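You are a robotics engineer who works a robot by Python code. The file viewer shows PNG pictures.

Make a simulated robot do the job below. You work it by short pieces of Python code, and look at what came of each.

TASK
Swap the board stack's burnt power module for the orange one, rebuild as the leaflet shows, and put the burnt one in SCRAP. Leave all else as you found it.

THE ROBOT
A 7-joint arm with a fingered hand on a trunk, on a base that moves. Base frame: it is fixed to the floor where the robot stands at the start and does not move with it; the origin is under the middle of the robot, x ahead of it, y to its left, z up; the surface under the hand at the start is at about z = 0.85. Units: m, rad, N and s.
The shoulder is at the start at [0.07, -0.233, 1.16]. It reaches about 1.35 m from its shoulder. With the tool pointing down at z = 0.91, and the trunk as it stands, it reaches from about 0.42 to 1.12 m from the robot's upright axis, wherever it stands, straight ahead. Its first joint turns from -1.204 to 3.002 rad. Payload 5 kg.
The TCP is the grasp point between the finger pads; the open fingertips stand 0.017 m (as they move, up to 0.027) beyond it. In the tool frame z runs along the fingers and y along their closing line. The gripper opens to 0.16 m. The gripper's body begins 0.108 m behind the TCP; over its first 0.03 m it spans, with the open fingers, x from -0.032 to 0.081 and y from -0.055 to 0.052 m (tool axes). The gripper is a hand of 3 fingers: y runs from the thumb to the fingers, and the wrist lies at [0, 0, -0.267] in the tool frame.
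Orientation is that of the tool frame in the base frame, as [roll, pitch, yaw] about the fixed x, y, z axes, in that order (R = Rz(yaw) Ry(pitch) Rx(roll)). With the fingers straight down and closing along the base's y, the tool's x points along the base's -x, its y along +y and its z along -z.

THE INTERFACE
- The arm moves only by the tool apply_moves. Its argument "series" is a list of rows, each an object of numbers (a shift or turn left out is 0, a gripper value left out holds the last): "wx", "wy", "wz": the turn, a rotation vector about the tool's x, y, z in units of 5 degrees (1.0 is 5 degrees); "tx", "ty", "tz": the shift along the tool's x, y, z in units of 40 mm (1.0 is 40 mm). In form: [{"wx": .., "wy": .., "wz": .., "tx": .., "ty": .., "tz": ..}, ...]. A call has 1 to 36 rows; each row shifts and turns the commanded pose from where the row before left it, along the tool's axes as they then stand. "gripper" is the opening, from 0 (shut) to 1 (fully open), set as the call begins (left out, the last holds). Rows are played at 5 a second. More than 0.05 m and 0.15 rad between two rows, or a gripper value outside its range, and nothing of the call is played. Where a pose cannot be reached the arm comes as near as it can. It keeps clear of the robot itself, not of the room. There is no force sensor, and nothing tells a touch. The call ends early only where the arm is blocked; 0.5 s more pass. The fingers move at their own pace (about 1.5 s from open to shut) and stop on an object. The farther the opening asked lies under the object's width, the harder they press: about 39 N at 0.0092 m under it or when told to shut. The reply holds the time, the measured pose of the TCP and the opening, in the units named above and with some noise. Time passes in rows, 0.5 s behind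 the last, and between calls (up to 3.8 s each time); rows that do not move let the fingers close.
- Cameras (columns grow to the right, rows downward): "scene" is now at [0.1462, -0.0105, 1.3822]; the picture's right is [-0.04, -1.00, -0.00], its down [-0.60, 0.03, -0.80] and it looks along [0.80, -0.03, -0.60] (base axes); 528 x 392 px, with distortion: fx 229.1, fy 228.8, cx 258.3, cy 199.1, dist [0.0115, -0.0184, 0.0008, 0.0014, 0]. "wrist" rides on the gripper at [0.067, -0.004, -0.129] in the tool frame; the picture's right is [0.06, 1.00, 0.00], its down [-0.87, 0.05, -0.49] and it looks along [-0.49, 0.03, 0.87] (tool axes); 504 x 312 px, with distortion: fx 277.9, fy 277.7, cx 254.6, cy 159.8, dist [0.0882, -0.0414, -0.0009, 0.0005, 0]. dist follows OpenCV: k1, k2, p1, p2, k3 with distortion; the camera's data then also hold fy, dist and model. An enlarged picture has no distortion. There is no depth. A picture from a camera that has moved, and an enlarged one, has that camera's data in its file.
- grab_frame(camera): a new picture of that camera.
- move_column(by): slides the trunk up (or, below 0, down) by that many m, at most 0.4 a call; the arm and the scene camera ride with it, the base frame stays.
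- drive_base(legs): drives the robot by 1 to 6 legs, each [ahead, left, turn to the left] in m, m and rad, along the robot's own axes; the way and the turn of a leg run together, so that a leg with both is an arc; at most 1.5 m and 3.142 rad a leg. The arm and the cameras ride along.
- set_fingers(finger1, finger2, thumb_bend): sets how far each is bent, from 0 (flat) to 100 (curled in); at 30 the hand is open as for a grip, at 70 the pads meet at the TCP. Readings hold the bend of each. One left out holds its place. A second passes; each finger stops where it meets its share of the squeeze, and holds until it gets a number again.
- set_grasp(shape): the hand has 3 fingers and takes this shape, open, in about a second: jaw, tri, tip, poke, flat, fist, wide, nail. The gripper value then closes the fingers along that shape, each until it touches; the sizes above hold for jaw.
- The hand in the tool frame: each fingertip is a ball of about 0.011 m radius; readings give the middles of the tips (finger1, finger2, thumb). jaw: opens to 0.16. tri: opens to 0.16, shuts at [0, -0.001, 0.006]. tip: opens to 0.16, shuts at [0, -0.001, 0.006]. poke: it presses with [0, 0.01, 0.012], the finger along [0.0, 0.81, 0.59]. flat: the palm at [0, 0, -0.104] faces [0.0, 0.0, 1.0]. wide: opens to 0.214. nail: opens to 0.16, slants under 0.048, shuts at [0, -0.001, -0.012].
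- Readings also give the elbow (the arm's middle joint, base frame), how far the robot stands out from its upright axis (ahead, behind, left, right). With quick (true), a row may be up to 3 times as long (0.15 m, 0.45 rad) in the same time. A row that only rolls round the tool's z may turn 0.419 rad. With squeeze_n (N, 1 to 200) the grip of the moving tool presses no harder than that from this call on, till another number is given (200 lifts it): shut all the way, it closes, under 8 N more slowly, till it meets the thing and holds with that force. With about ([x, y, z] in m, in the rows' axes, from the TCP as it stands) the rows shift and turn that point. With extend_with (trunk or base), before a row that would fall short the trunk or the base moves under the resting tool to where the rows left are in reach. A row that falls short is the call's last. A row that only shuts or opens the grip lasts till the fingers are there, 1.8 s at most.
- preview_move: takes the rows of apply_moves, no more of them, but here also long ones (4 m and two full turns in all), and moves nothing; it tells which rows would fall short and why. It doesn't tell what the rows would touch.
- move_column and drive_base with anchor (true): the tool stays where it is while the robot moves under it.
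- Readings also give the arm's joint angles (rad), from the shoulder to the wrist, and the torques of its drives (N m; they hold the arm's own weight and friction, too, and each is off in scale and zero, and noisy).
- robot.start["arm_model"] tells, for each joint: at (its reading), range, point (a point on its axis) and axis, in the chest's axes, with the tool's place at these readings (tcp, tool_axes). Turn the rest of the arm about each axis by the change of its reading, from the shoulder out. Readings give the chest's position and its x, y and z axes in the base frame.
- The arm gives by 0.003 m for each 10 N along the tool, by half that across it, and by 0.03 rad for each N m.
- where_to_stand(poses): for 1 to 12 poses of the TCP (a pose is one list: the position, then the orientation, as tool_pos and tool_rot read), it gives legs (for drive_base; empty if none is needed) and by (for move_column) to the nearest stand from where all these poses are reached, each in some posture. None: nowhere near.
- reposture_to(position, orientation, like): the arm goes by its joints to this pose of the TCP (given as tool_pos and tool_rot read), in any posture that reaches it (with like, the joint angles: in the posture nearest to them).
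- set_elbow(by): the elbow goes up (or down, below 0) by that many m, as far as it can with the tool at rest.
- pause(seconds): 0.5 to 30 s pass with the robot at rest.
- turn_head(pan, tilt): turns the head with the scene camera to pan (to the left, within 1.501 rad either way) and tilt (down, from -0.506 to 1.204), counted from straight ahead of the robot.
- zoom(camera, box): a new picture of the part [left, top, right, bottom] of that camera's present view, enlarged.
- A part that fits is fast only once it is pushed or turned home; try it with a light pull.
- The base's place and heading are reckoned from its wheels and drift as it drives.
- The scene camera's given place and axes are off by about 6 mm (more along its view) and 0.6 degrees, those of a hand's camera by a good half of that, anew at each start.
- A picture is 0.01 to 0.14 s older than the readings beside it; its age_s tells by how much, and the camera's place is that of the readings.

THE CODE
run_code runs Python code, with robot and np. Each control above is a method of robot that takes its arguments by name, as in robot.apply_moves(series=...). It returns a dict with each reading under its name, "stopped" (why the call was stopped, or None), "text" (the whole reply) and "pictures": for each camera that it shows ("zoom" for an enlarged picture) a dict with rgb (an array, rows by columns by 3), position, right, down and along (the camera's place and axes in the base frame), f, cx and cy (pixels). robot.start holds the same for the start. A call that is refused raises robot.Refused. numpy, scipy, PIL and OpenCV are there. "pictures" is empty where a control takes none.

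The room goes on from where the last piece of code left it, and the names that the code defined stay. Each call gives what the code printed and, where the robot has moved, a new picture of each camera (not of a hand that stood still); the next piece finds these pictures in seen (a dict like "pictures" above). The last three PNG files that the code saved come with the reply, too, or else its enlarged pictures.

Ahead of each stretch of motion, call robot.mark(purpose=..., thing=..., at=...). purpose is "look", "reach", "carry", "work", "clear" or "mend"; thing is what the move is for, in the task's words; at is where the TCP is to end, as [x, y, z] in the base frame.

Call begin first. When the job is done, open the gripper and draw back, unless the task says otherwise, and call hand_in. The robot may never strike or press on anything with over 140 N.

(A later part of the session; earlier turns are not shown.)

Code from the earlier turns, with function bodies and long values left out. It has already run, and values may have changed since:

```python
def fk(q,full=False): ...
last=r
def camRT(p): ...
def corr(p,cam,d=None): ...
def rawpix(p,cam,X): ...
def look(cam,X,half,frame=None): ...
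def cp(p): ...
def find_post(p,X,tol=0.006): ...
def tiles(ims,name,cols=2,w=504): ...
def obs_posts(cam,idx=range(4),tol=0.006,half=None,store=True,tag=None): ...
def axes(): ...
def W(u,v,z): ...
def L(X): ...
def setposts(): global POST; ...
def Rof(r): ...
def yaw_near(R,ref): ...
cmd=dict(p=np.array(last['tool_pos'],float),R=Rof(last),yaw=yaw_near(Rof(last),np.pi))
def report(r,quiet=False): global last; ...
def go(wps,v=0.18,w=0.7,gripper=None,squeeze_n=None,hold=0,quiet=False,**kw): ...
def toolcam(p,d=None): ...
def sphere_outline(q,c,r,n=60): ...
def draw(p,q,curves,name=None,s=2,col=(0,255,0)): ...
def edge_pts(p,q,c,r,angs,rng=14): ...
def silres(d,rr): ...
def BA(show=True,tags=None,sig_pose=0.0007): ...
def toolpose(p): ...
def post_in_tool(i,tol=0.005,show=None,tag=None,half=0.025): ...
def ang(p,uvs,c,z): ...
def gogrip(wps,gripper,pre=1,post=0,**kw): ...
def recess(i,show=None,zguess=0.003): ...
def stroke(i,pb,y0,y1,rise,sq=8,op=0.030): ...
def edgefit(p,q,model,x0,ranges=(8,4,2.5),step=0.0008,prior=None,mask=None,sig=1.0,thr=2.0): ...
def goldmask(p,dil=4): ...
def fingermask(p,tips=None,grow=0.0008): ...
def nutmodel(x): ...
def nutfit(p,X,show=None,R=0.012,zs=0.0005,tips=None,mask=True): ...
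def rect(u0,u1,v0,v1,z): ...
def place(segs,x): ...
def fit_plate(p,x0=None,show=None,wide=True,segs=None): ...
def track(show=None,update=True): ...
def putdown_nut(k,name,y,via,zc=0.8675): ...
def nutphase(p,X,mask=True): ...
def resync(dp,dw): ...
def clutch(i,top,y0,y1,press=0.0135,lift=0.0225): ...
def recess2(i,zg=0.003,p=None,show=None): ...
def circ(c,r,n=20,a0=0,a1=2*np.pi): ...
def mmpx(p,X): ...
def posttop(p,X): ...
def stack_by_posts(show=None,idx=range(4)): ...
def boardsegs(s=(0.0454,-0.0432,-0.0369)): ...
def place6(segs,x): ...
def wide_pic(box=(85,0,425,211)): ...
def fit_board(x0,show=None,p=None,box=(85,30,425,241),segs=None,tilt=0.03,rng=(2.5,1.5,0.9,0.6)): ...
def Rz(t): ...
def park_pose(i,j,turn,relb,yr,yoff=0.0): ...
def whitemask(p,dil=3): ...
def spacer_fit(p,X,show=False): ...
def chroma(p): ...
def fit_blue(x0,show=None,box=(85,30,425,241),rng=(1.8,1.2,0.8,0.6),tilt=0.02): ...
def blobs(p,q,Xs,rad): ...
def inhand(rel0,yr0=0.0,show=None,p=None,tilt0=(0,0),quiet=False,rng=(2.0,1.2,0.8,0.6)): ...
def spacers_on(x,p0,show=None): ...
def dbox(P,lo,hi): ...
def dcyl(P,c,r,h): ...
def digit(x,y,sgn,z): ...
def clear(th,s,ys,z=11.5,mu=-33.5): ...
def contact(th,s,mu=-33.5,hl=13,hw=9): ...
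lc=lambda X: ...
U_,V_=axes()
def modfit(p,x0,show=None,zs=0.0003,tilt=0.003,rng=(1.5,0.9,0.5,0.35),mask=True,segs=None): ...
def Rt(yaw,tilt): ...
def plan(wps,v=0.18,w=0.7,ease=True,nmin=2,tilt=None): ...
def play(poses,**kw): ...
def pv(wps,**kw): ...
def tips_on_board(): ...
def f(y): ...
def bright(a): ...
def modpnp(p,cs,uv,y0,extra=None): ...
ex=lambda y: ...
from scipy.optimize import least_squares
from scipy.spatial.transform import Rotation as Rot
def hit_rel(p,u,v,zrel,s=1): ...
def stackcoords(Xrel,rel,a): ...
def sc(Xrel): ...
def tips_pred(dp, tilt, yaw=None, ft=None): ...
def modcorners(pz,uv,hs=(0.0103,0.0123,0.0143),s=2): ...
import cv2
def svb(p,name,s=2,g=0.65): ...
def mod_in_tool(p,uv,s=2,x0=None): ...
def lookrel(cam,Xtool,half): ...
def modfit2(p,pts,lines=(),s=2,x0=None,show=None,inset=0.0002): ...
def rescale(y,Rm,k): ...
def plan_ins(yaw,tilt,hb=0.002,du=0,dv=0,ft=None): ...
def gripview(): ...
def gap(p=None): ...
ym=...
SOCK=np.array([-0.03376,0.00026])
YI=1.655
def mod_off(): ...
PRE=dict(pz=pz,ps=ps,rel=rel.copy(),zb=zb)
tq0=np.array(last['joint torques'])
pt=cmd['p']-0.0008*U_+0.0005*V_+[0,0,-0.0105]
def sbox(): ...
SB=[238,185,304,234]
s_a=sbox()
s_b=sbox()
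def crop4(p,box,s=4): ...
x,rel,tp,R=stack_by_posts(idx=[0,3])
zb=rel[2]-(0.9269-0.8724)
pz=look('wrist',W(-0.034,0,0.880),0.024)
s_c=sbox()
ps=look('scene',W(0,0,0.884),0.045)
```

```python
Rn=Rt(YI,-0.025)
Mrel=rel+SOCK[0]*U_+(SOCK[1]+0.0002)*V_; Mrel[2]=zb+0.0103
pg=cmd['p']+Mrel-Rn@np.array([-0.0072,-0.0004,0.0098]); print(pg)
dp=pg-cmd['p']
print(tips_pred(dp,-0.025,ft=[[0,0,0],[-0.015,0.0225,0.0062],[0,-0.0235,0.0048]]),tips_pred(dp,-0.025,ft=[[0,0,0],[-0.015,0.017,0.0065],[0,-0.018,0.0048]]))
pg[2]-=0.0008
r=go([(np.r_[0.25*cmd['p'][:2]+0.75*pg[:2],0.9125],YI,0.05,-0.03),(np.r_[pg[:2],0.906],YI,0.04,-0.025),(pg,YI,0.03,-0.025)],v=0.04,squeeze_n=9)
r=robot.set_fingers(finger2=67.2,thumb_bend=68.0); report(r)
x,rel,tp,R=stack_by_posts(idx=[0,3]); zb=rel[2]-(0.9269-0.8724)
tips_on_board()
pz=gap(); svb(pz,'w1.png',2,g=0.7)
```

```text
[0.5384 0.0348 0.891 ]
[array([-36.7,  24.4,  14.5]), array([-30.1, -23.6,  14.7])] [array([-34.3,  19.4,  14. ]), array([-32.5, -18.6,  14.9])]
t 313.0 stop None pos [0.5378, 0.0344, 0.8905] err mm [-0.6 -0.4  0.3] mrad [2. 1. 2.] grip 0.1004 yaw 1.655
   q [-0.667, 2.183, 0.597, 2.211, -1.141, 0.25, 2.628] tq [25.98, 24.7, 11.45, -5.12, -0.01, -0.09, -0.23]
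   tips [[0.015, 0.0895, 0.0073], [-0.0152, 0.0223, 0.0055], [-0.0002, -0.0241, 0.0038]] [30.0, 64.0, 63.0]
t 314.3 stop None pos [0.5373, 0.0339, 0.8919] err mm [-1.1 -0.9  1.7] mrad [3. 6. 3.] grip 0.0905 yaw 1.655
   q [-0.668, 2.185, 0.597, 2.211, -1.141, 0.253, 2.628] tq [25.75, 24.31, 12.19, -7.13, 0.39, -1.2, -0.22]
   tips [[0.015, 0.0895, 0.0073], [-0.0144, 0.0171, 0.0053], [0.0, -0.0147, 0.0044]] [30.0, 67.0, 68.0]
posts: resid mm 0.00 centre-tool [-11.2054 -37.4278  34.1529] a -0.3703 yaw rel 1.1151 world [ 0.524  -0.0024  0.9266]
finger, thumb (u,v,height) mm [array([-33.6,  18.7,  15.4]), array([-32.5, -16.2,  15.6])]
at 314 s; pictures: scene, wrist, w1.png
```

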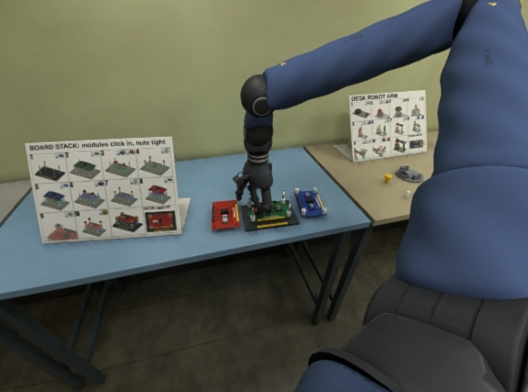

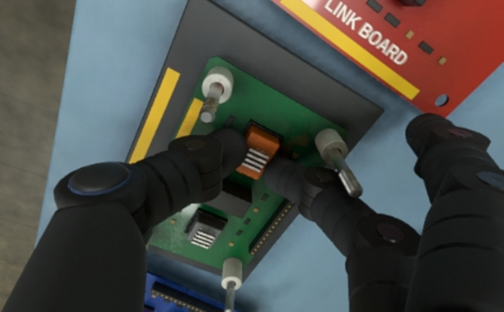

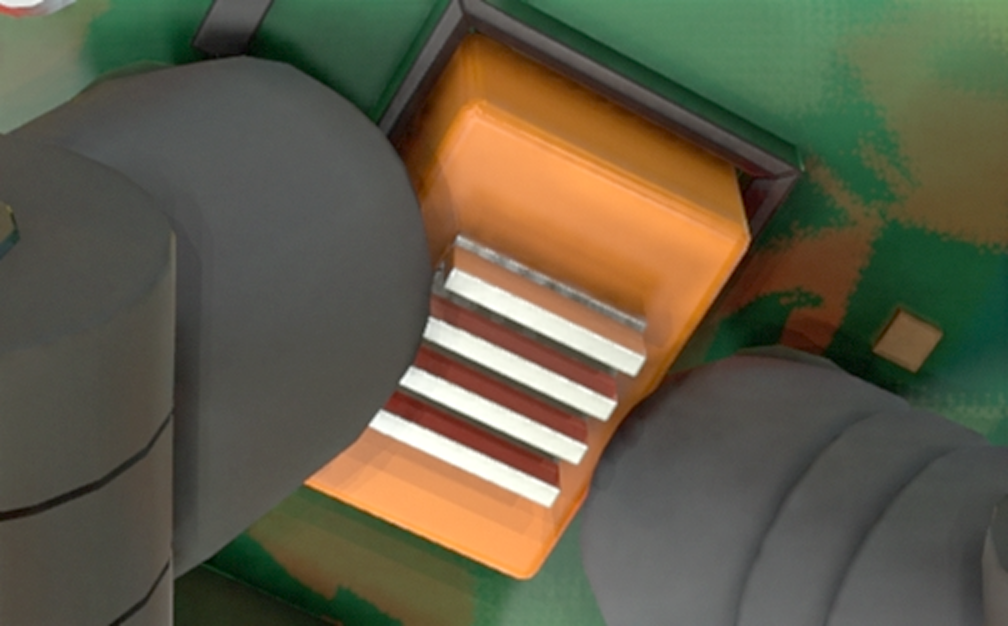

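```python
s_a=sbox()
r=go([(cmd['p']+[0,0,0.0035],YI,0.01,-0.025)],v=0.01)
s_b=sbox()
x,rel,tp,R=stack_by_posts(idx=[0,3]); zb=rel[2]-(0.9269-0.8724)
tips_on_board()
pz=robot.zoom(camera='wrist',box=[205,114,305,176])['pictures']['zoom']; pz['cam']='wrist'; svb(pz,'w1.png',2,g=0.7)
cv2.imwrite('cmp.png',np.hstack([crop4(s_a,(70,150,238,350),3),crop4(s_b,(70,150,238,350),3)]))
```

```text
t 315.2 stop None pos [0.5381, 0.0343, 0.8956] err mm [-0.3 -0.5  1.9] mrad [ 3. -1.  2.] grip 0.0941 yaw 1.655
   q [-0.661, 2.183, 0.597, 2.213, -1.143, 0.255, 2.63] tq [25.12, 25.44, 11.94, -5.93, -0.08, -0.08, -0.22]
   tips [[0.015, 0.0895, 0.0073], [-0.0151, 0.0158, 0.0064], [-0.0002, -0.0176, 0.0056]] [30.0, 67.0, 68.0]
posts: resid mm 0.00 centre-tool [-12.131  -37.9889  31.2312] a -0.3716 yaw rel 1.1137 world [ 0.5261 -0.0026  0.9265]
finger, thumb (u,v,height) mm [array([-33.3,  18.6,  17.3]), array([-32. , -18. ,  17.1])]
at 315 s; pictures: scene, wrist, w1.png, cmp.png
```

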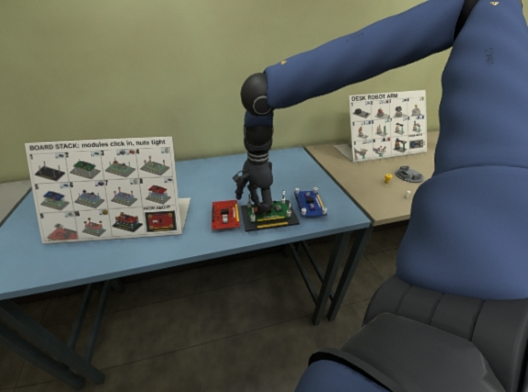

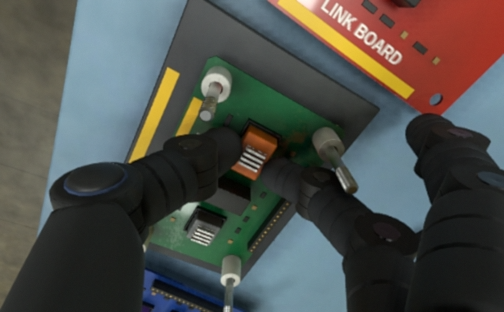

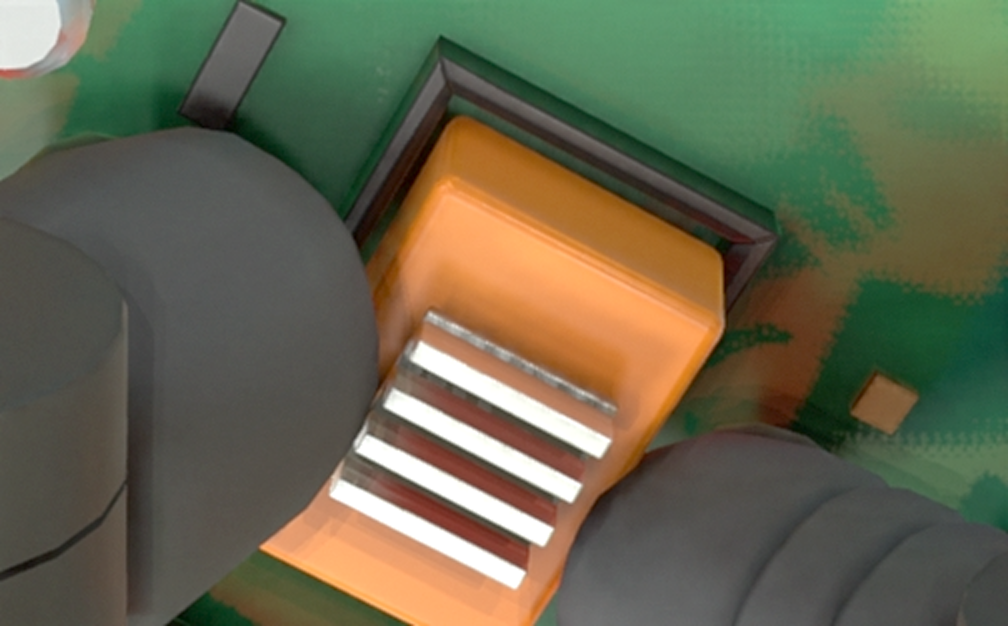

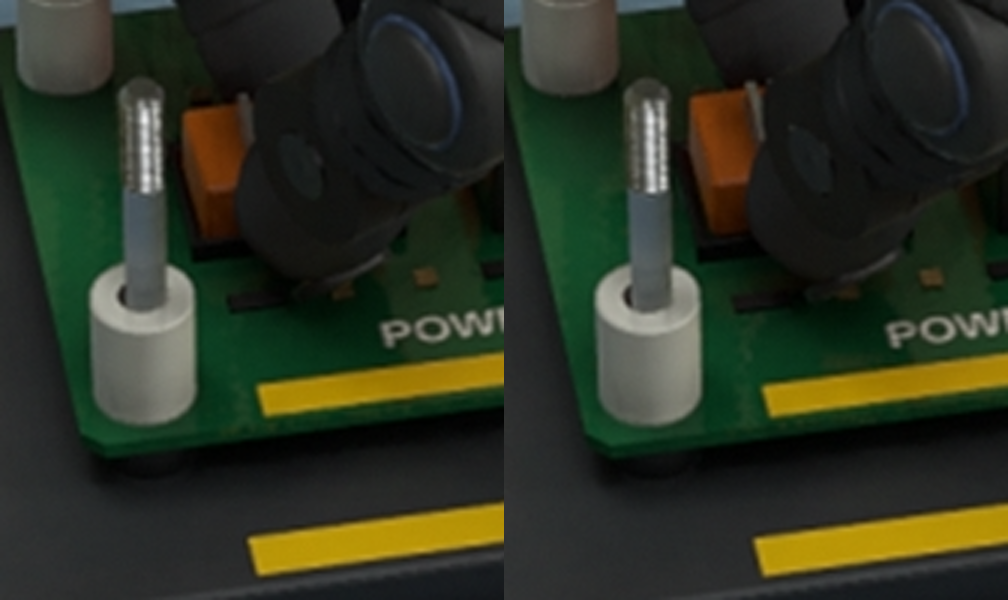

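```python
import copy
pold=dict(pz); pold['cy']=pz['cy']-8*504/100
relo=np.array([-11.2054,-37.4278,34.1529])/1000
rel_now,zb_now=rel.copy(),zb
rel=relo; zb=rel[2]-(0.9269-0.8724)
print('socket',[sc(hit_rel(pold,u,v,zb+0.0033,2)).round(2) for u,v in [(465,8),(803,168)]])
for h in (0.0103,0.0113): print('top',[sc(hit_rel(pold,u,v,zb+h,2)).round(2) for u,v in [(477,102),(750,240),(529,581),(305,484)]])
print('sink',[sc(hit_rel(pold,u,v,zb+0.0143,2)).round(2) for u,v in [(452,269),(646,358),(551,506),(369,425)]])
rel,zb=rel_now,zb_now
print('now socket',[sc(hit_rel(pz,u,v,zb+0.0033,2)).round(2) for u,v in [(441,55),(778,236)]])
for h in (0.0123,0.0133,0.0143): print('top',[sc(hit_rel(pz,u,v,zb+h,2)).round(2) for u,v in [(451,177),(725,326),(261,549)]])
ym2,Rm2=modfit2(pz,[((1,1,0),(451,177)),((1,-1,0),(725,326)),((1,1,1),(455,114)),((1,-1,1),(721,250))],[((-1,-1,0),(-1,1,0),(261,549)),((-1,-1,0),(-1,1,0),(420,625)),((1,1,0),(-1,1,0),(374,296)),((1,1,1),(-1,1,1),(366,264)),((1,-1,0),(-1,-1,0),(646,452)),((1,-1,0),(-1,-1,0),(533,625))])
print(ym)
```

```text
socket [array([-48.74,  -9.23,   3.3 ]), array([-49.62,  12.65,   3.3 ])]
top [array([-46.69,  -7.48,  10.3 ]), array([-46.79,   9.92,  10.3 ]), array([-21.27,  10.43,  10.3 ]), array([-20.87,  -4.38,  10.3 ])]
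top [array([-47.06,  -7.71,  11.3 ]), array([-47.16,   9.56,  11.3 ]), array([-21.82,  10.06,  11.3 ]), array([-21.42,  -4.64,  11.3 ])]
sink [array([-38.95,  -4.77,  14.3 ]), array([-39.31,   7.32,  14.3 ]), array([-28.48,   7.54,  14.3 ]), array([-28.2 ,  -4.07,  14.3 ])]
now socket [array([-49.72, -10.13,   3.3 ]), array([-49.48,  12.63,   3.3 ])]
top [array([-46.81,  -8.  ,  12.3 ]), array([-46.34,   9.86,  12.3 ]), array([-20.93,  -6.23,  12.3 ])]
top [array([-47.18,  -8.23,  13.3 ]), array([-46.72,   9.51,  13.3 ]), array([-21.49,  -6.46,  13.3 ])]
top [array([-47.56,  -8.45,  14.3 ]), array([-47.09,   9.16,  14.3 ]), array([-22.04,  -6.7 ,  14.3 ])]
top centre in tool [-3.5 -0.2  4.2] bottom [-3.7  0.2 14.4] rotvec deg [-2.4 -0.6 25. ] res 4.7
[-0.0046 -0.0003  0.004  -0.0251 -0.0151  0.4537]
at 315 s; pictures: none, as the robot has not moved
```

```python
top,bot=rescale(ym2,Rm2,(0.0082+0.129)/(ym2[2]+0.129)); Rm=Rm2
SOCK=np.array([-0.0342,0.00125])
b=mod_off()
robot.mark(purpose='mend',thing='orange power module',at=[float(v) for v in cmd['p']-[0,0,0.001]])
p0=cmd['p'].copy()
r=go([(p0+[0,0,0.015],YI,0.03,-0.01),(p0+[0,0,0.0035],YI,0.03,0.0)],v=0.03)
x,rel,tp,R=stack_by_posts(idx=[0,3]); zb=rel[2]-(0.9269-0.8724)
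b=mod_off()
pz=robot.zoom(camera='wrist',box=[195,108,315,182])['pictures']['zoom']; pz['cam']='wrist'; svb(pz,'w1.png',2,g=0.7)
```

```text
module bottom (u,v,h) [-35.02   0.96   4.88] err [-0.82 -0.29] yaw 1.06 BL post in tool [  1.8  43.4 -29.9]
t 317.0 stop None pos [0.5384, 0.0336, 0.8986] err mm [ 0.  -1.2  1.4] mrad [-2. -7.  3.] grip 0.094 yaw 1.655
   q [-0.661, 2.201, 0.597, 2.201, -1.148, 0.278, 2.628] tq [25.59, 24.75, 11.9, -5.98, -0.13, -0.08, -0.22]
   tips [[0.015, 0.0895, 0.0073], [-0.0151, 0.0158, 0.0064], [-0.0001, -0.0173, 0.0064]] [30.0, 67.0, 68.0]
posts: resid mm 0.00 centre-tool [-12.4873 -38.1919  28.1529] a -0.3700 yaw rel 1.1146 world [ 0.5261 -0.0026  0.9254]
module bottom (u,v,h) [-35.05   0.87   7.97] err [-0.85 -0.38] yaw 1.09 BL post in tool [  1.5  42.3 -27.9]
at 317 s; pictures: scene, wrist, w1.png
```

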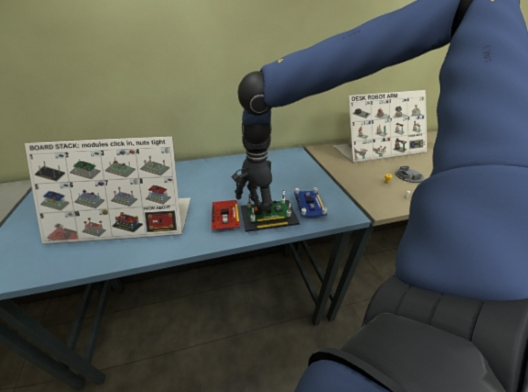

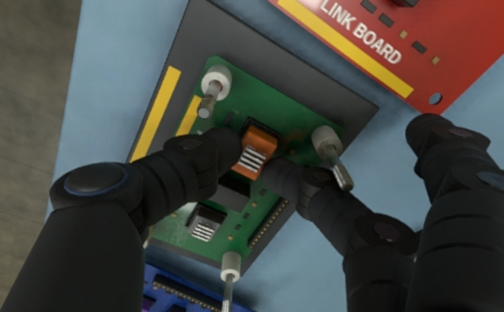

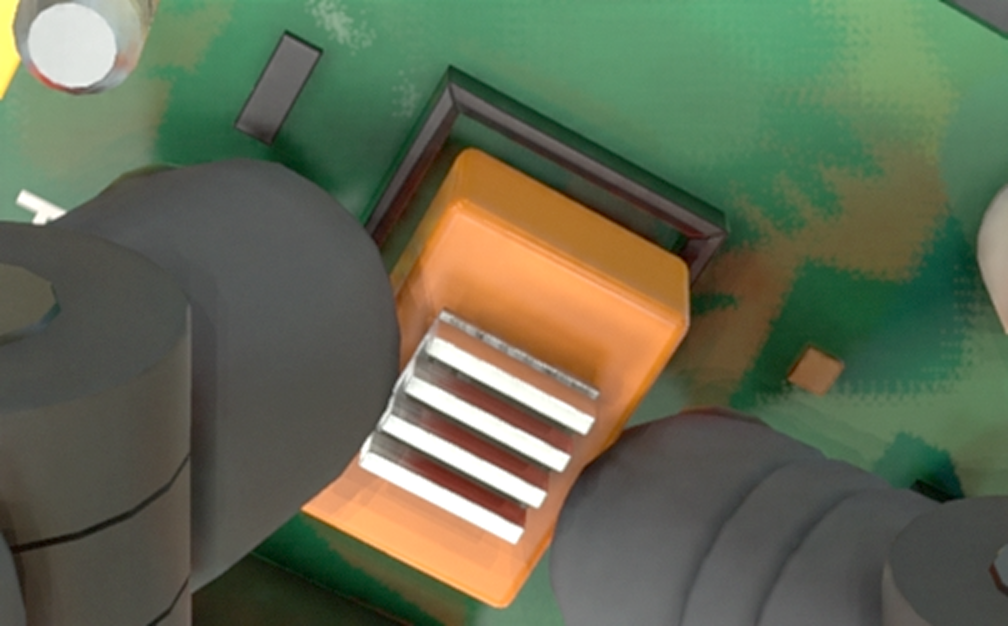

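```python
top,bot=rescale(ym2,Rm2,(0.0098+0.129)/(ym2[2]+0.129))
b=mod_off()
S=[sc(hit_rel(pz,u,v,zb+0.0033,2)) for u,v in [(451,85),(727,231)]]
B=[sc(hit_rel(pz,u,v,zb+b[2]/1000+h,2)) for (u,v),h in [((468,147),0.0),((688,262),0.0006)]]
print(np.round(S,2),np.round(B,2))
S=np.mean(S,0);B=np.mean(B,0)
du=(S[0]+2.35)-B[0]; dv=S[1]-B[1]; print(du,dv)
d=du/1000*U_+dv/1000*V_
pt=cmd['p']+d+[0,0,0.0012-b[2]/1000]
YI=1.642
r=go([(cmd['p']+d+[0,0,-0.001],YI,0.01,0.0),(pt,YI,0.012,0.0)],v=0.012)
x,rel,tp,R=stack_by_posts(idx=[0,3]); zb=rel[2]-(0.9269-0.8724)
b=mod_off()
pz=robot.zoom(camera='wrist',box=[195,108,315,182])['pictures']['zoom']; pz['cam']='wrist'; svb(pz,'w1.png',2,g=0.7)
```

```text
module bottom (u,v,h) [-34.31   1.29   6.38] err [-0.11  0.04] yaw 1.09 BL post in tool [  1.5  42.3 -27.9]
[[-49.44 -10.18   3.3 ]
 [-49.54  12.26   3.3 ]] [[-47.14  -7.52   6.38]
 [-47.43   9.98   6.98]]
0.14758380742829758 -0.19027109446622248
t 318.0 stop None pos [0.538, 0.034, 0.8927] err mm [-0.1 -0.7  0.6] mrad [-3. -6.  8.] grip 0.0938 yaw 1.642
   q [-0.668, 2.199, 0.593, 2.203, -1.145, 0.271, 2.637] tq [25.81, 24.03, 11.25, -5.27, -0.22, -0.06, -0.23]
   tips [[0.015, 0.0895, 0.0073], [-0.0151, 0.0158, 0.0064], [-0.0001, -0.0173, 0.0064]] [30.0, 67.0, 68.0]
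posts: resid mm 0.00 centre-tool [-11.5975 -38.0133  33.0481] a -0.3704 yaw rel 1.1236 world [ 0.5254 -0.0035  0.9265]
module bottom (u,v,h) [-33.84   0.48   1.47] err [ 0.36 -0.77] yaw 0.55 BL post in tool [  2.   43.2 -32.7]
at 318 s; pictures: scene, wrist, w1.png
```

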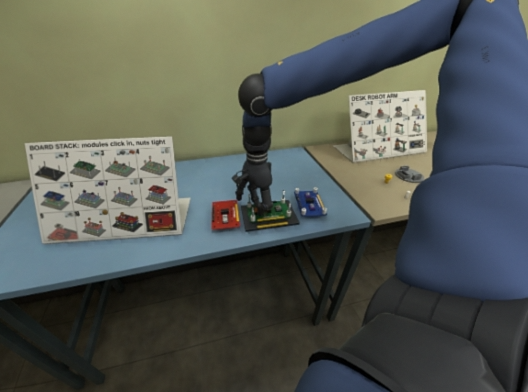

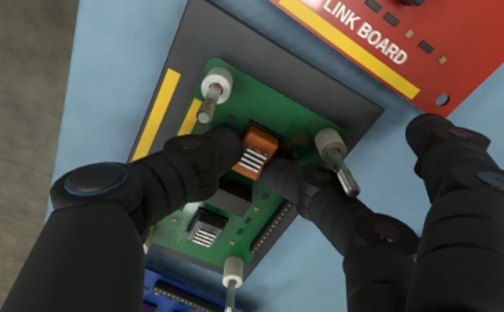

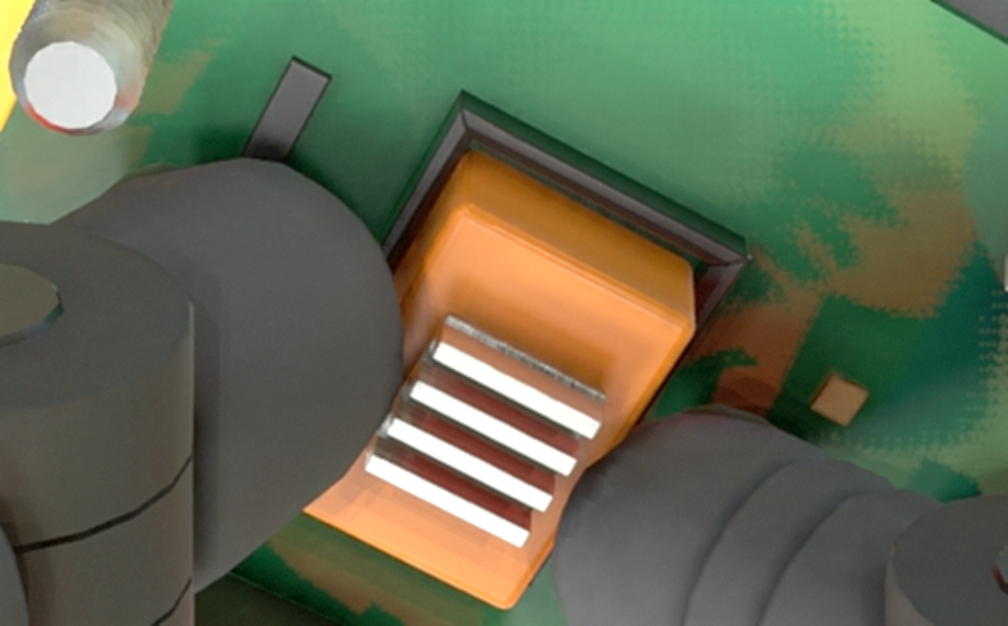

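```python
r=robot.set_fingers(finger2=64.5,thumb_bend=65.5); report(r)
Rn=Rt(YI,-0.05)
Mrel=rel+(-0.0352)*U_+0.0017*V_; Mrel[2]=0
ph=cmd['p']+Mrel-Rn@np.array([0,-0.0225,0.005]); ph[2]=0.9115; print(ph)
robot.mark(purpose='work',thing='orange power module (press it home)',at=[float(ph[0]),float(ph[1]),0.905])
p0=cmd['p'].copy()
r=go([(p0+[0,0,0.014],YI,0.04,-0.02),(np.r_[0.7*p0[:2]+0.3*ph[:2],0.9125],YI,0.04,-0.04),(ph,YI,0.04,-0.05)],v=0.04,squeeze_n=60)
tq0=np.array(last['joint torques'])
x,rel,tp,R=stack_by_posts(idx=[0,3]); zb=rel[2]-(0.9269-0.8724)
tips_on_board()
S0=sbox()
pz=look('wrist',W(-0.034,0,0.880),0.024); svb(pz,'w1.png',2,g=0.7); PZ0=(pz,rel.copy())
cv2.imwrite('cmp.png',np.hstack([crop4(s_c,(110,150,236,270)),crop4(S0,(110,150,236,270))]))
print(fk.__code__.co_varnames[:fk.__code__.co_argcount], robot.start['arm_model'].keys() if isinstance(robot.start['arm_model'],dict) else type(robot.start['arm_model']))
```

```text
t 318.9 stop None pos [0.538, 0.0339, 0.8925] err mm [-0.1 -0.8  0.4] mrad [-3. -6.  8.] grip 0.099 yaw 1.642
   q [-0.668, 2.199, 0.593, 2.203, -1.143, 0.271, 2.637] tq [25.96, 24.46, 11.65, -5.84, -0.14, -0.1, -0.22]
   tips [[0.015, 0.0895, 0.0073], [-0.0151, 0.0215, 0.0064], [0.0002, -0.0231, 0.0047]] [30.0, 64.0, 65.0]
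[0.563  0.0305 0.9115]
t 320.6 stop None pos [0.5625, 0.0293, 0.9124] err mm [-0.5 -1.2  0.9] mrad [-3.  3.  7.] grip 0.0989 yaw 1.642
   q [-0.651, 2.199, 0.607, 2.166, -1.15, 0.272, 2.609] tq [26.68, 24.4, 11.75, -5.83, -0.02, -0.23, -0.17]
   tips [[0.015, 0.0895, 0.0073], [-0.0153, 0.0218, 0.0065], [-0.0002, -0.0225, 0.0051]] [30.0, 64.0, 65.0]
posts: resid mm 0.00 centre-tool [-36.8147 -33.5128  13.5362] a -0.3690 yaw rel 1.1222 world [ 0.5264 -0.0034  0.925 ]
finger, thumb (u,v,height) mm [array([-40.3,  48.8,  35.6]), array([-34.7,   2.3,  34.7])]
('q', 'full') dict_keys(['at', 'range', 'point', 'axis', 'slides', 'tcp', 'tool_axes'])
at 321 s; pictures: scene, wrist, w1.png, cmp.png
```

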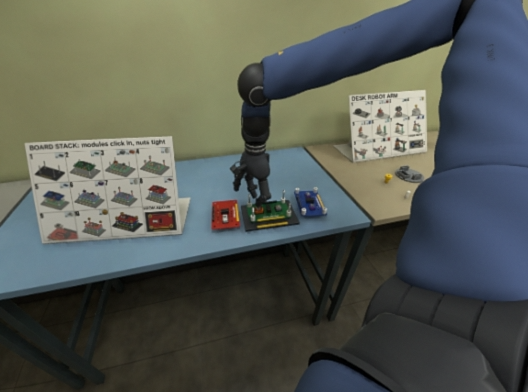

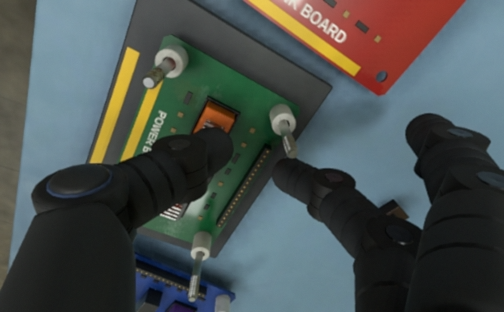

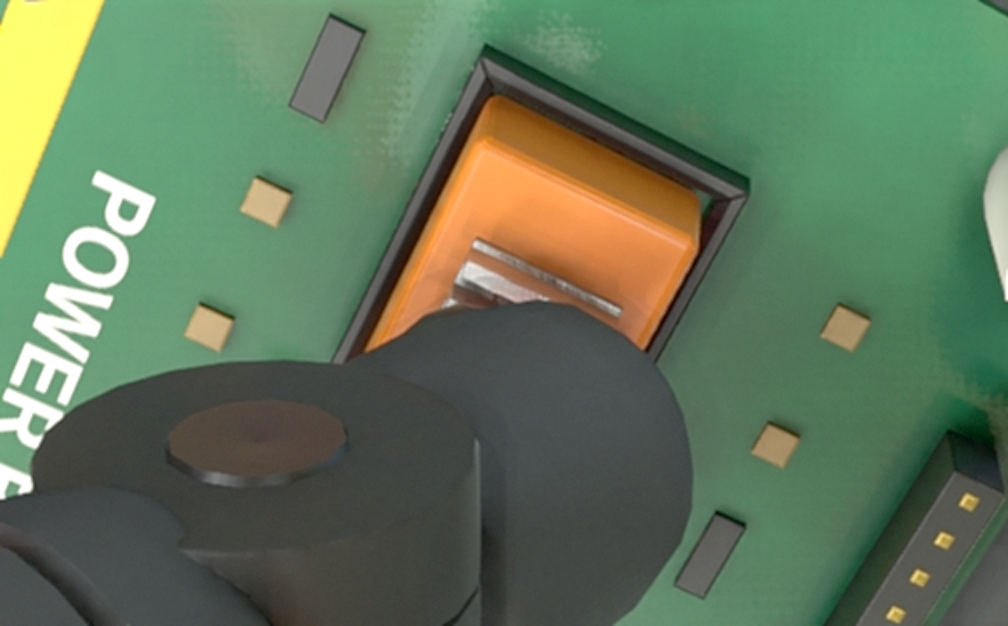

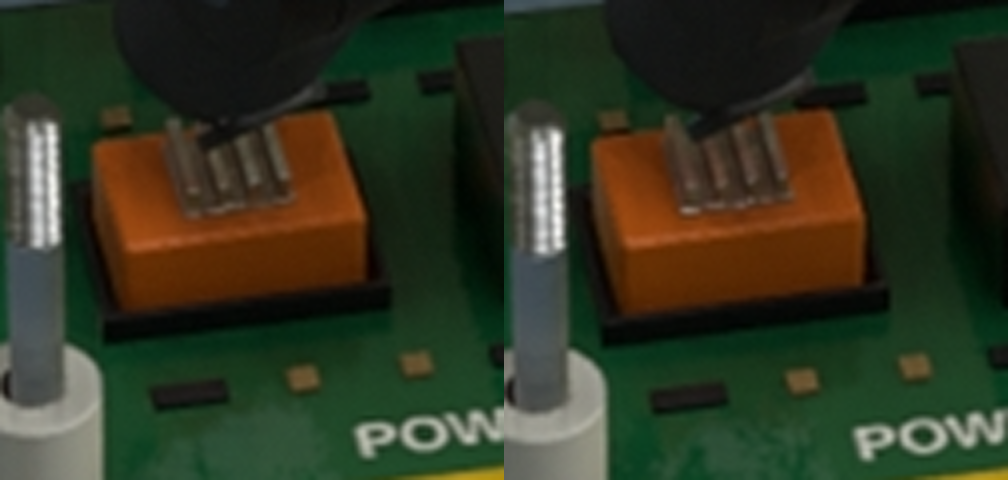

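```python
from scipy import ndimage as ndi
def gray(p): return p['rgb'].astype(float).mean(2)
def shiftof(a,b,box,ch=None):
    x0,y0,x1,y1=box
    A=a['rgb'].astype(float); B=b['rgb'].astype(float)
    A=ndi.gaussian_filter(A,(0.8,0.8,0));B=ndi.gaussian_filter(B,(0.8,0.8,0))
    yy,xx=np.mgrid[y0:y1,x0:x1]
    def f(s):
        Bs=np.stack([ndi.map_coordinates(B[...,c],[yy+s[1],xx+s[0]],order=3) for c in range(3)],-1)
        return (Bs*s[2]-A[y0:y1,x0:x1]).ravel()
    return least_squares(f,[0.1,0.1,1],diff_step=None,x_scale=[1,1,0.05],loss='soft_l1',f_scale=4).x[:2]
MODBOX=(128,203,206,219); SOCKBOX=(130,229,212,252)
def modh(a,b):
    m=shiftof(a,b,(128,206,165,220)); m2=shiftof(a,b,(175,200,206,214)); s=shiftof(a,b,SOCKBOX)
    print('module - socket shift px (right, down): left',(m-s).round(2),'right',(m2-s).round(2),' board',s.round(2),' ~3.35 px/mm up, 4.2 px/mm right')
modh(s_c,S0)
ps=look('scene',W(-0.034,0,0.884),0.025); svb(ps,'s1.png',2)
```

```text
module - socket shift px (right, down): left [-0.8  -1.64] right [-0.68 -1.22]  board [-0.65  0.72]  ~3.35 px/mm up, 4.2 px/mm right
at 321 s; pictures: s1.png
```

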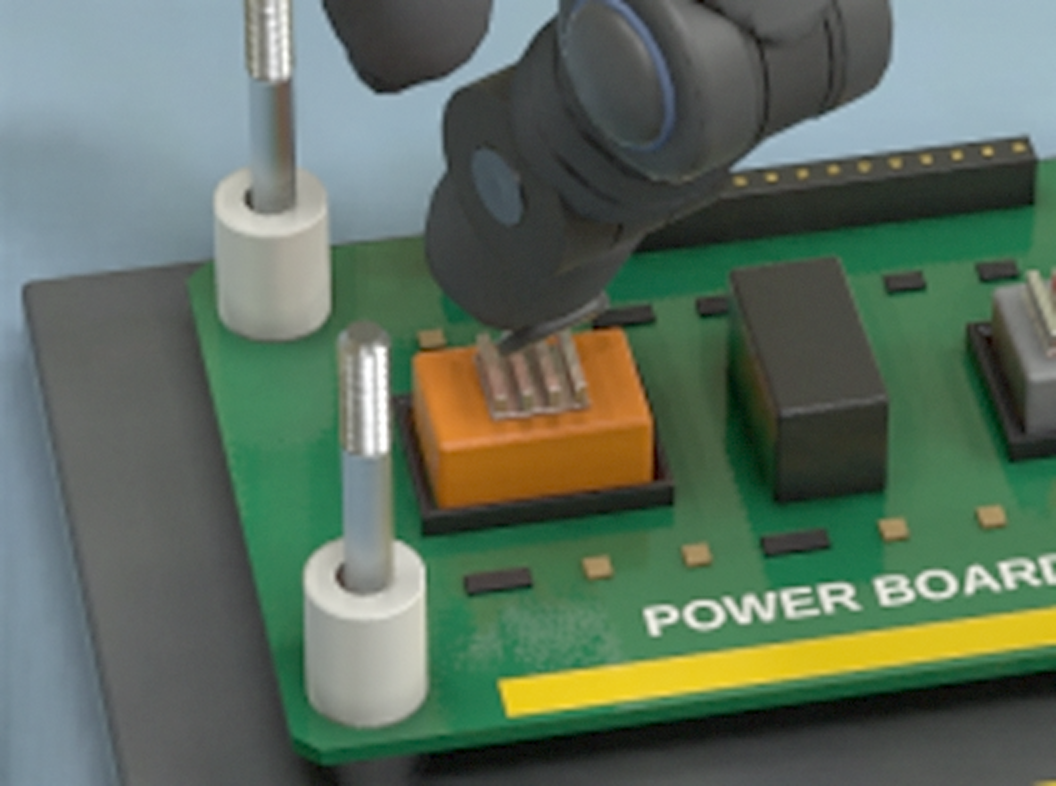

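```python
def shiftof(a,b,box,init=(0,0)):
    x0,y0,x1,y1=box
    A=ndi.gaussian_filter(a['rgb'].astype(float),(0.8,0.8,0));B=ndi.gaussian_filter(b['rgb'].astype(float),(0.8,0.8,0))
    T=A[y0:y1,x0:x1].astype(np.float32); m=14
    ix,iy=int(init[0]),int(init[1])
    res=cv2.matchTemplate(B[y0+iy-m:y1+iy+m,x0+ix-m:x1+ix+m].astype(np.float32),T,cv2.TM_SQDIFF_NORMED)
    j,i=np.unravel_index(res.argmin(),res.shape); s0=np.array([i-m+ix+0.01,j-m+iy+0.01,1.0])
    yy,xx=np.mgrid[y0:y1,x0:x1]
    def f(s):
        Bs=np.stack([ndi.map_coordinates(B[...,c],[yy+s[1],xx+s[0]],order=3) for c in range(3)],-1)
        return (Bs*s[2]-A[y0:y1,x0:x1]).ravel()
    return least_squares(f,s0,x_scale=[1,1,0.05],loss='soft_l1',f_scale=4).x[:2]
def modh(b,name=''):
    a=s_c
    init=(b['cx']-a['cx'],b['cy']-a['cy'])
    if abs(init[0])<1e-6 and np.linalg.norm(np.array(b['along'])-np.array(a['along']))>0.01: init=(76,10)
    s=shiftof(a,b,(128,226,214,256),init)
    m=shiftof(a,b,(138,204,172,218),s); m2=shiftof(a,b,(178,200,199,215),s); m3=shiftof(a,b,(129,181,146,200),s)
    print(name,'module vs board px: frontleft',(m-s).round(2),'frontright',(m2-s).round(2),'backleft',(m3-s).round(2),' board',s.round(2),'f',round(b['f']/a['f'],4))
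modh(S0,'now'); modh(ps,'now2'); modh(PRE['ps'],'first loose')
```

```text
now module vs board px: frontleft [-0.78 -1.56] frontright [-0.57 -1.28] backleft [-0.51 -1.18]  board [-0.61  0.72] f 1.0
now2 module vs board px: frontleft [-42.84   6.94] frontright [-16.43  38.3 ] backleft [-42.46   9.34]  board [ 83.72 -88.58] f 1.7541
first loose module vs board px: frontleft [-39.     8.43] frontright [-18.66  16.43] backleft [-13.79   4.74]  board [ 86.85 -89.53] f 1.7541
at 321 s; pictures: none, as the robot has not moved
```

```python
def modh2(a,b,name=''):
    s=shiftof(a,b,(208,250,342,296))
    m=shiftof(a,b,(222,214,285,236),s); m2=shiftof(a,b,(295,206,326,228),s); m3=shiftof(a,b,(209,174,236,205),s)
    print(name,'module vs board px: frontleft',(m-s).round(2),'frontright',(m2-s).round(2),'backleft',(m3-s).round(2),' board',s.round(2),' 3.6 px/mm up, 4.5 px/mm right')
PS1=ps
modh2(PS1,PRE['ps'],'first loose vs now')
print([sc(hit_rel(pz,u,v,zb+0.0033,2)).round(2) for u,v in [(484,58),(749,191)]])
for h in (0.0103,0.0113): print([sc(hit_rel(pz,u,v,zb+h,2)).round(2) for u,v in [(487,137),(699,241)]])
```

```text
first loose vs now module vs board px: frontleft [ 2.47 -1.28] frontright [ 2.27 -1.93] backleft [ 2.22 -1.15]  board [0.76 1.39]  3.6 px/mm up, 4.5 px/mm right
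[array([-49.71, -10.15,   3.3 ]), array([-49.88,  12.18,   3.3 ])]
[array([-46.71,  -7.79,  10.3 ]), array([-46.85,   9.5 ,  10.3 ])]
[array([-47.06,  -7.85,  11.3 ]), array([-47.21,   9.33,  11.3 ])]
at 321 s; pictures: none, as the robot has not moved
```

```python
print(fk(np.array(last['joint angles'])))
AM=robot.start['arm_model']
def chain(q):
    Rr=np.eye(3); t=np.zeros(3); out=[]
    for i in range(7):
        ax=Rr@np.array(AM['axis'][i]); pt_=Rr@np.array(AM['point'][i])+t
        out.append((ax,pt_))
        Ri=Rot.from_rotvec(ax*(q[i]-AM['at'][i])).as_matrix()
        Rr=Ri@Rr; t=Ri@(t-pt_)+pt_
    return out, Rr@np.array(AM['tcp'])+t
def force(dtq,off_tool=(0,-0.023,0.02)):
    q=np.array(last['joint angles']); ch,tc=chain(q); C=np.array(last['chest axes']).T
    X=tc+C.T@(cmd['R']@np.array(off_tool))
    J=np.array([C@np.cross(a,X-p) for a,p in ch])
    w=1/np.array([0.6,0.6,0.5,0.5,0.12,0.12,0.03])
    F=np.linalg.lstsq(J*w[:,None],np.array(dtq)*w,rcond=None)[0]   # force the hand applies
    return np.array([F@U_,F@V_,F[2]])
print('first press',force([-6.95,-0.93,-4.08,1.47,1.48,-0.47,-0.01]).round(1),force([-12.3,-2.72,-7.77,1.64,1.48,-1.2,-0.04]).round(1))
def step(dz,du=0,dv=0):
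    r=go([(cmd['p']+[0,0,dz]+du*U_+dv*V_,YI,0.012,-0.05)],v=0.012,quiet=True)
    F=force(np.array(last['joint torques'])-tq0); s=sbox()
    print('cmd z %.4f'%cmd['p'][2],'F(u,v,z)',F.round(1)); modh(s); return F,s
F,S1=step(-0.0052,0.0006,0)
```

```text
(array([ 0.616 , -0.3937, -0.2391]), array([[-0.0059,  0.9985,  0.0537],
       [ 0.9999,  0.0066, -0.012 ],
       [-0.0123,  0.0536, -0.9985]]))
first press [ -3.6   1.7 -15.1] [ -3.2   4.1 -25.9]
cmd z 0.9063 F(u,v,z) [ 0.4  0.4 -1.9]
 module vs board px: frontleft [-1.25 -2.29] frontright [-1.12 -2.75] backleft [-0.71 -0.43]  board [-0.75  0.71] f 1.0
at 322 s; pictures: scene, wrist, 906_zoom.png
```

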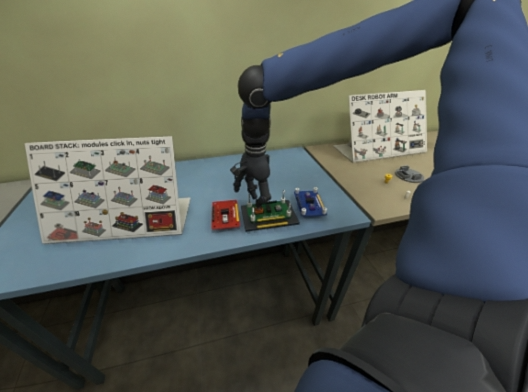

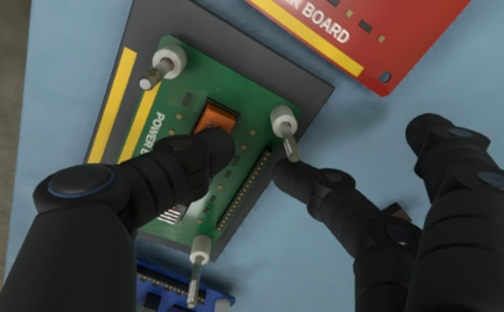

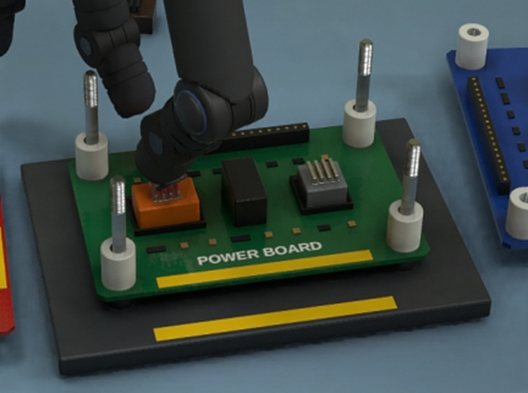

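```python
p0=cmd['p'].copy()
r=go([(p0+[0,0,0.0032],YI,0.016,-0.05),(p0+[0,0,0.003]-0.0021*V_-0.0002*U_,YI,0.012,-0.05),(p0+[0,0,-0.0012]-0.0022*V_,YI,0.012,-0.05)],v=0.016,quiet=True)
F=force(np.array(last['joint torques'])-tq0); S2=sbox(); print('cmd z %.4f'%cmd['p'][2],'F(u,v,z)',F.round(1)); modh(S2)
cv2.imwrite('cmp.png',np.hstack([crop4(S1,(110,150,236,270)),crop4(S2,(110,150,236,270))]))
```

```text
cmd z 0.9051 F(u,v,z) [ 0.8  0.8 -3.5]
 module vs board px: frontleft [-1.01  0.11] frontright [-0.92  0.38] backleft [-0.89  0.23]  board [-0.68  0.79] f 1.0
at 323 s; pictures: scene, wrist, cmp.png
```

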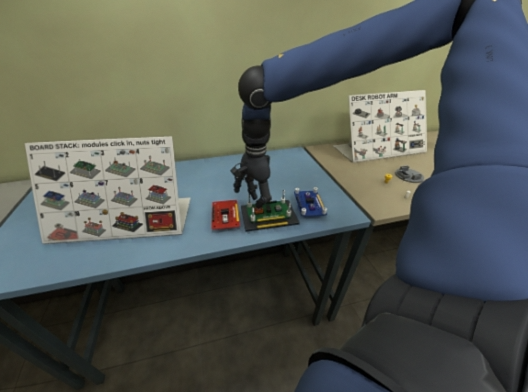

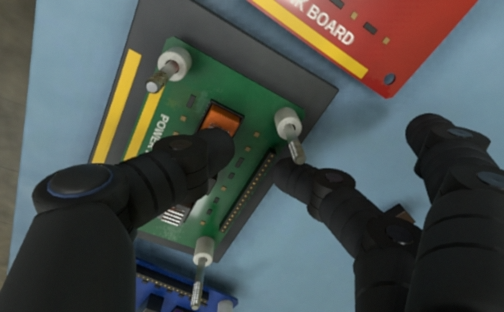

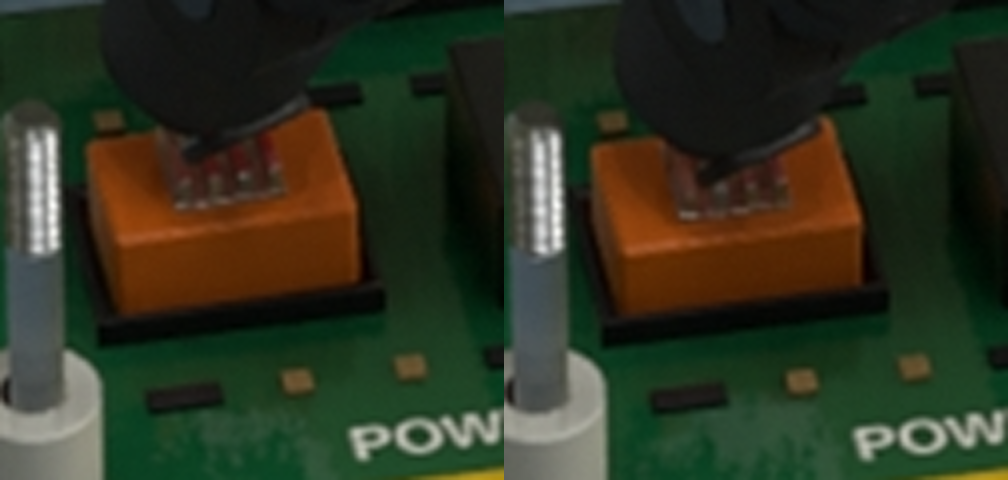

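```python
F,S3=step(-0.0035,0.0005,-0.0008)
pz=look('wrist',W(-0.034,0,0.880),0.024); svb(pz,'w1.png',2,g=0.7)
cv2.imwrite('cmp.png',np.hstack([crop4(S2,(110,150,236,270)),crop4(S3,(110,150,236,270))]))
```

```text
cmd z 0.9016 F(u,v,z) [ -0.9  -1.6 -10. ]
 module vs board px: frontleft [-1.02  0.24] frontright [-1.09  0.52] backleft [-0.89  0.29]  board [-1.02  0.83] f 1.0
at 324 s; pictures: scene, wrist, w1.png, cmp.png
```

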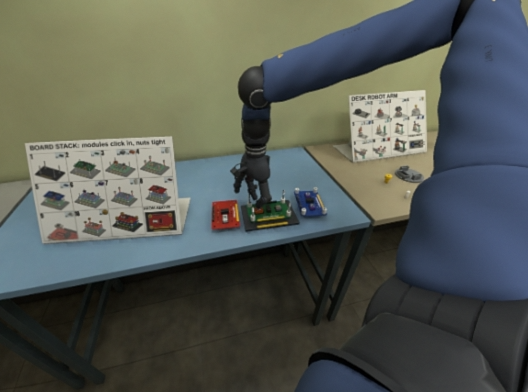

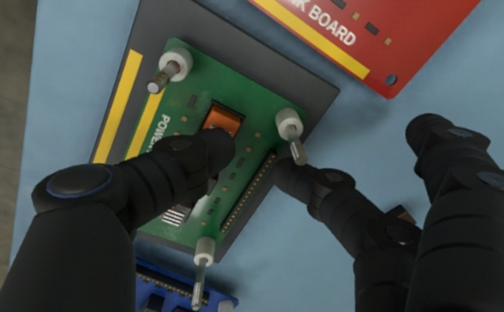

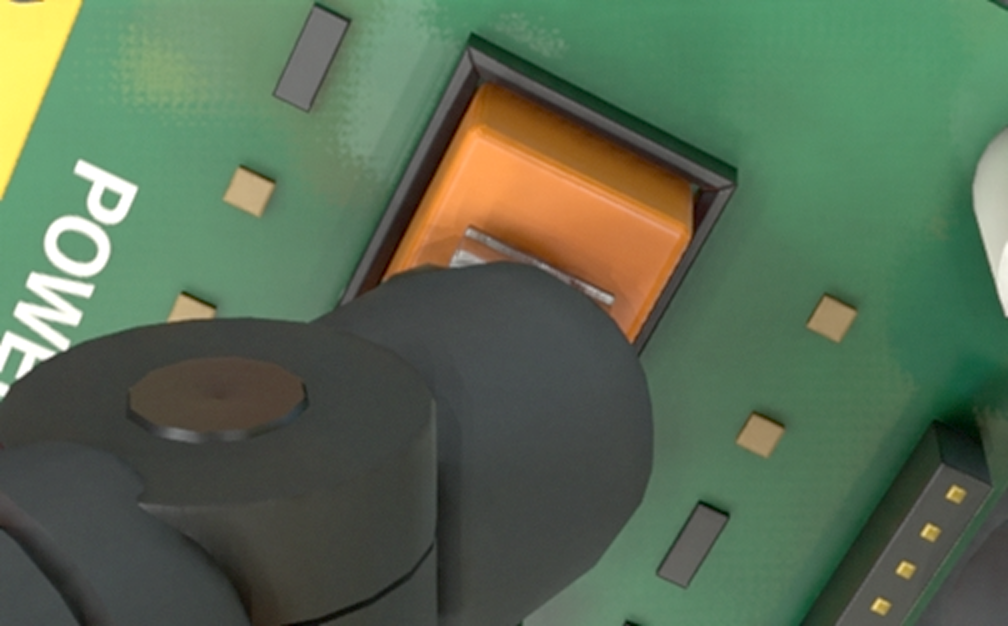

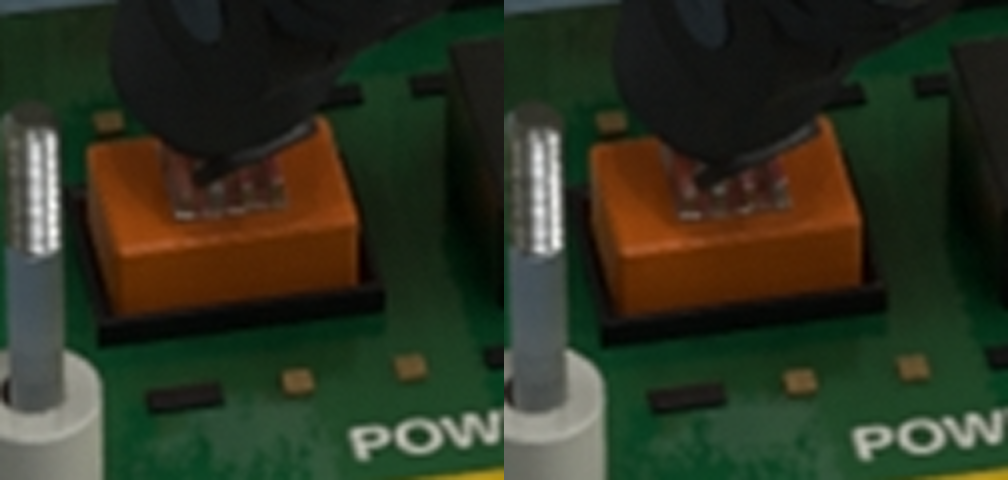

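```python
robot.mark(purpose='work',thing='orange power module (check it holds)',at=[0.538,0.034,0.892])
p0=cmd['p'].copy()
r=go([(p0+[0,0,0.0045]-0.0003*U_+0.0004*V_,YI,0.02,-0.05),(np.r_[p0[:2],0.9115]-0.0003*U_+0.0004*V_,YI,0.03,-0.05)],v=0.03,squeeze_n=9)
S4=sbox(); modh(S4)
x,rel,tp,R=stack_by_posts(idx=[0,3]); zb=rel[2]-(0.9269-0.8724)
pz=look('wrist',W(-0.034,0,0.880),0.024); svb(pz,'w1.png',2,g=0.7); PZ1=(pz,rel.copy())
cv2.imwrite('cmp.png',np.hstack([crop4(S0,(110,150,236,270)),crop4(S4,(110,150,236,270))]))
```

```text
t 325.8 stop None pos [0.5598, 0.0303, 0.9124] err mm [-0.5 -0.4  0.9] mrad [-2.  0.  7.] grip 0.1022 yaw 1.642
   q [-0.646, 2.199, 0.604, 2.173, -1.148, 0.271, 2.613] tq [25.91, 24.4, 12.11, -5.8, -0.11, -0.14, -0.2]
   tips [[0.015, 0.0895, 0.0073], [-0.0153, 0.0218, 0.0065], [0.0, -0.0259, 0.0065]] [30.0, 64.0, 65.0]
 module vs board px: frontleft [-0.97 -0.03] frontright [-0.22  0.4 ] backleft [-0.77  0.  ]  board [-0.4   1.06] f 1.0
posts: resid mm 0.00 centre-tool [-34.4905 -33.8471  14.1096] a -0.3685 yaw rel 1.1231 world [ 0.5267 -0.0034  0.9272]
at 326 s; pictures: scene, wrist, w1.png, cmp.png
```

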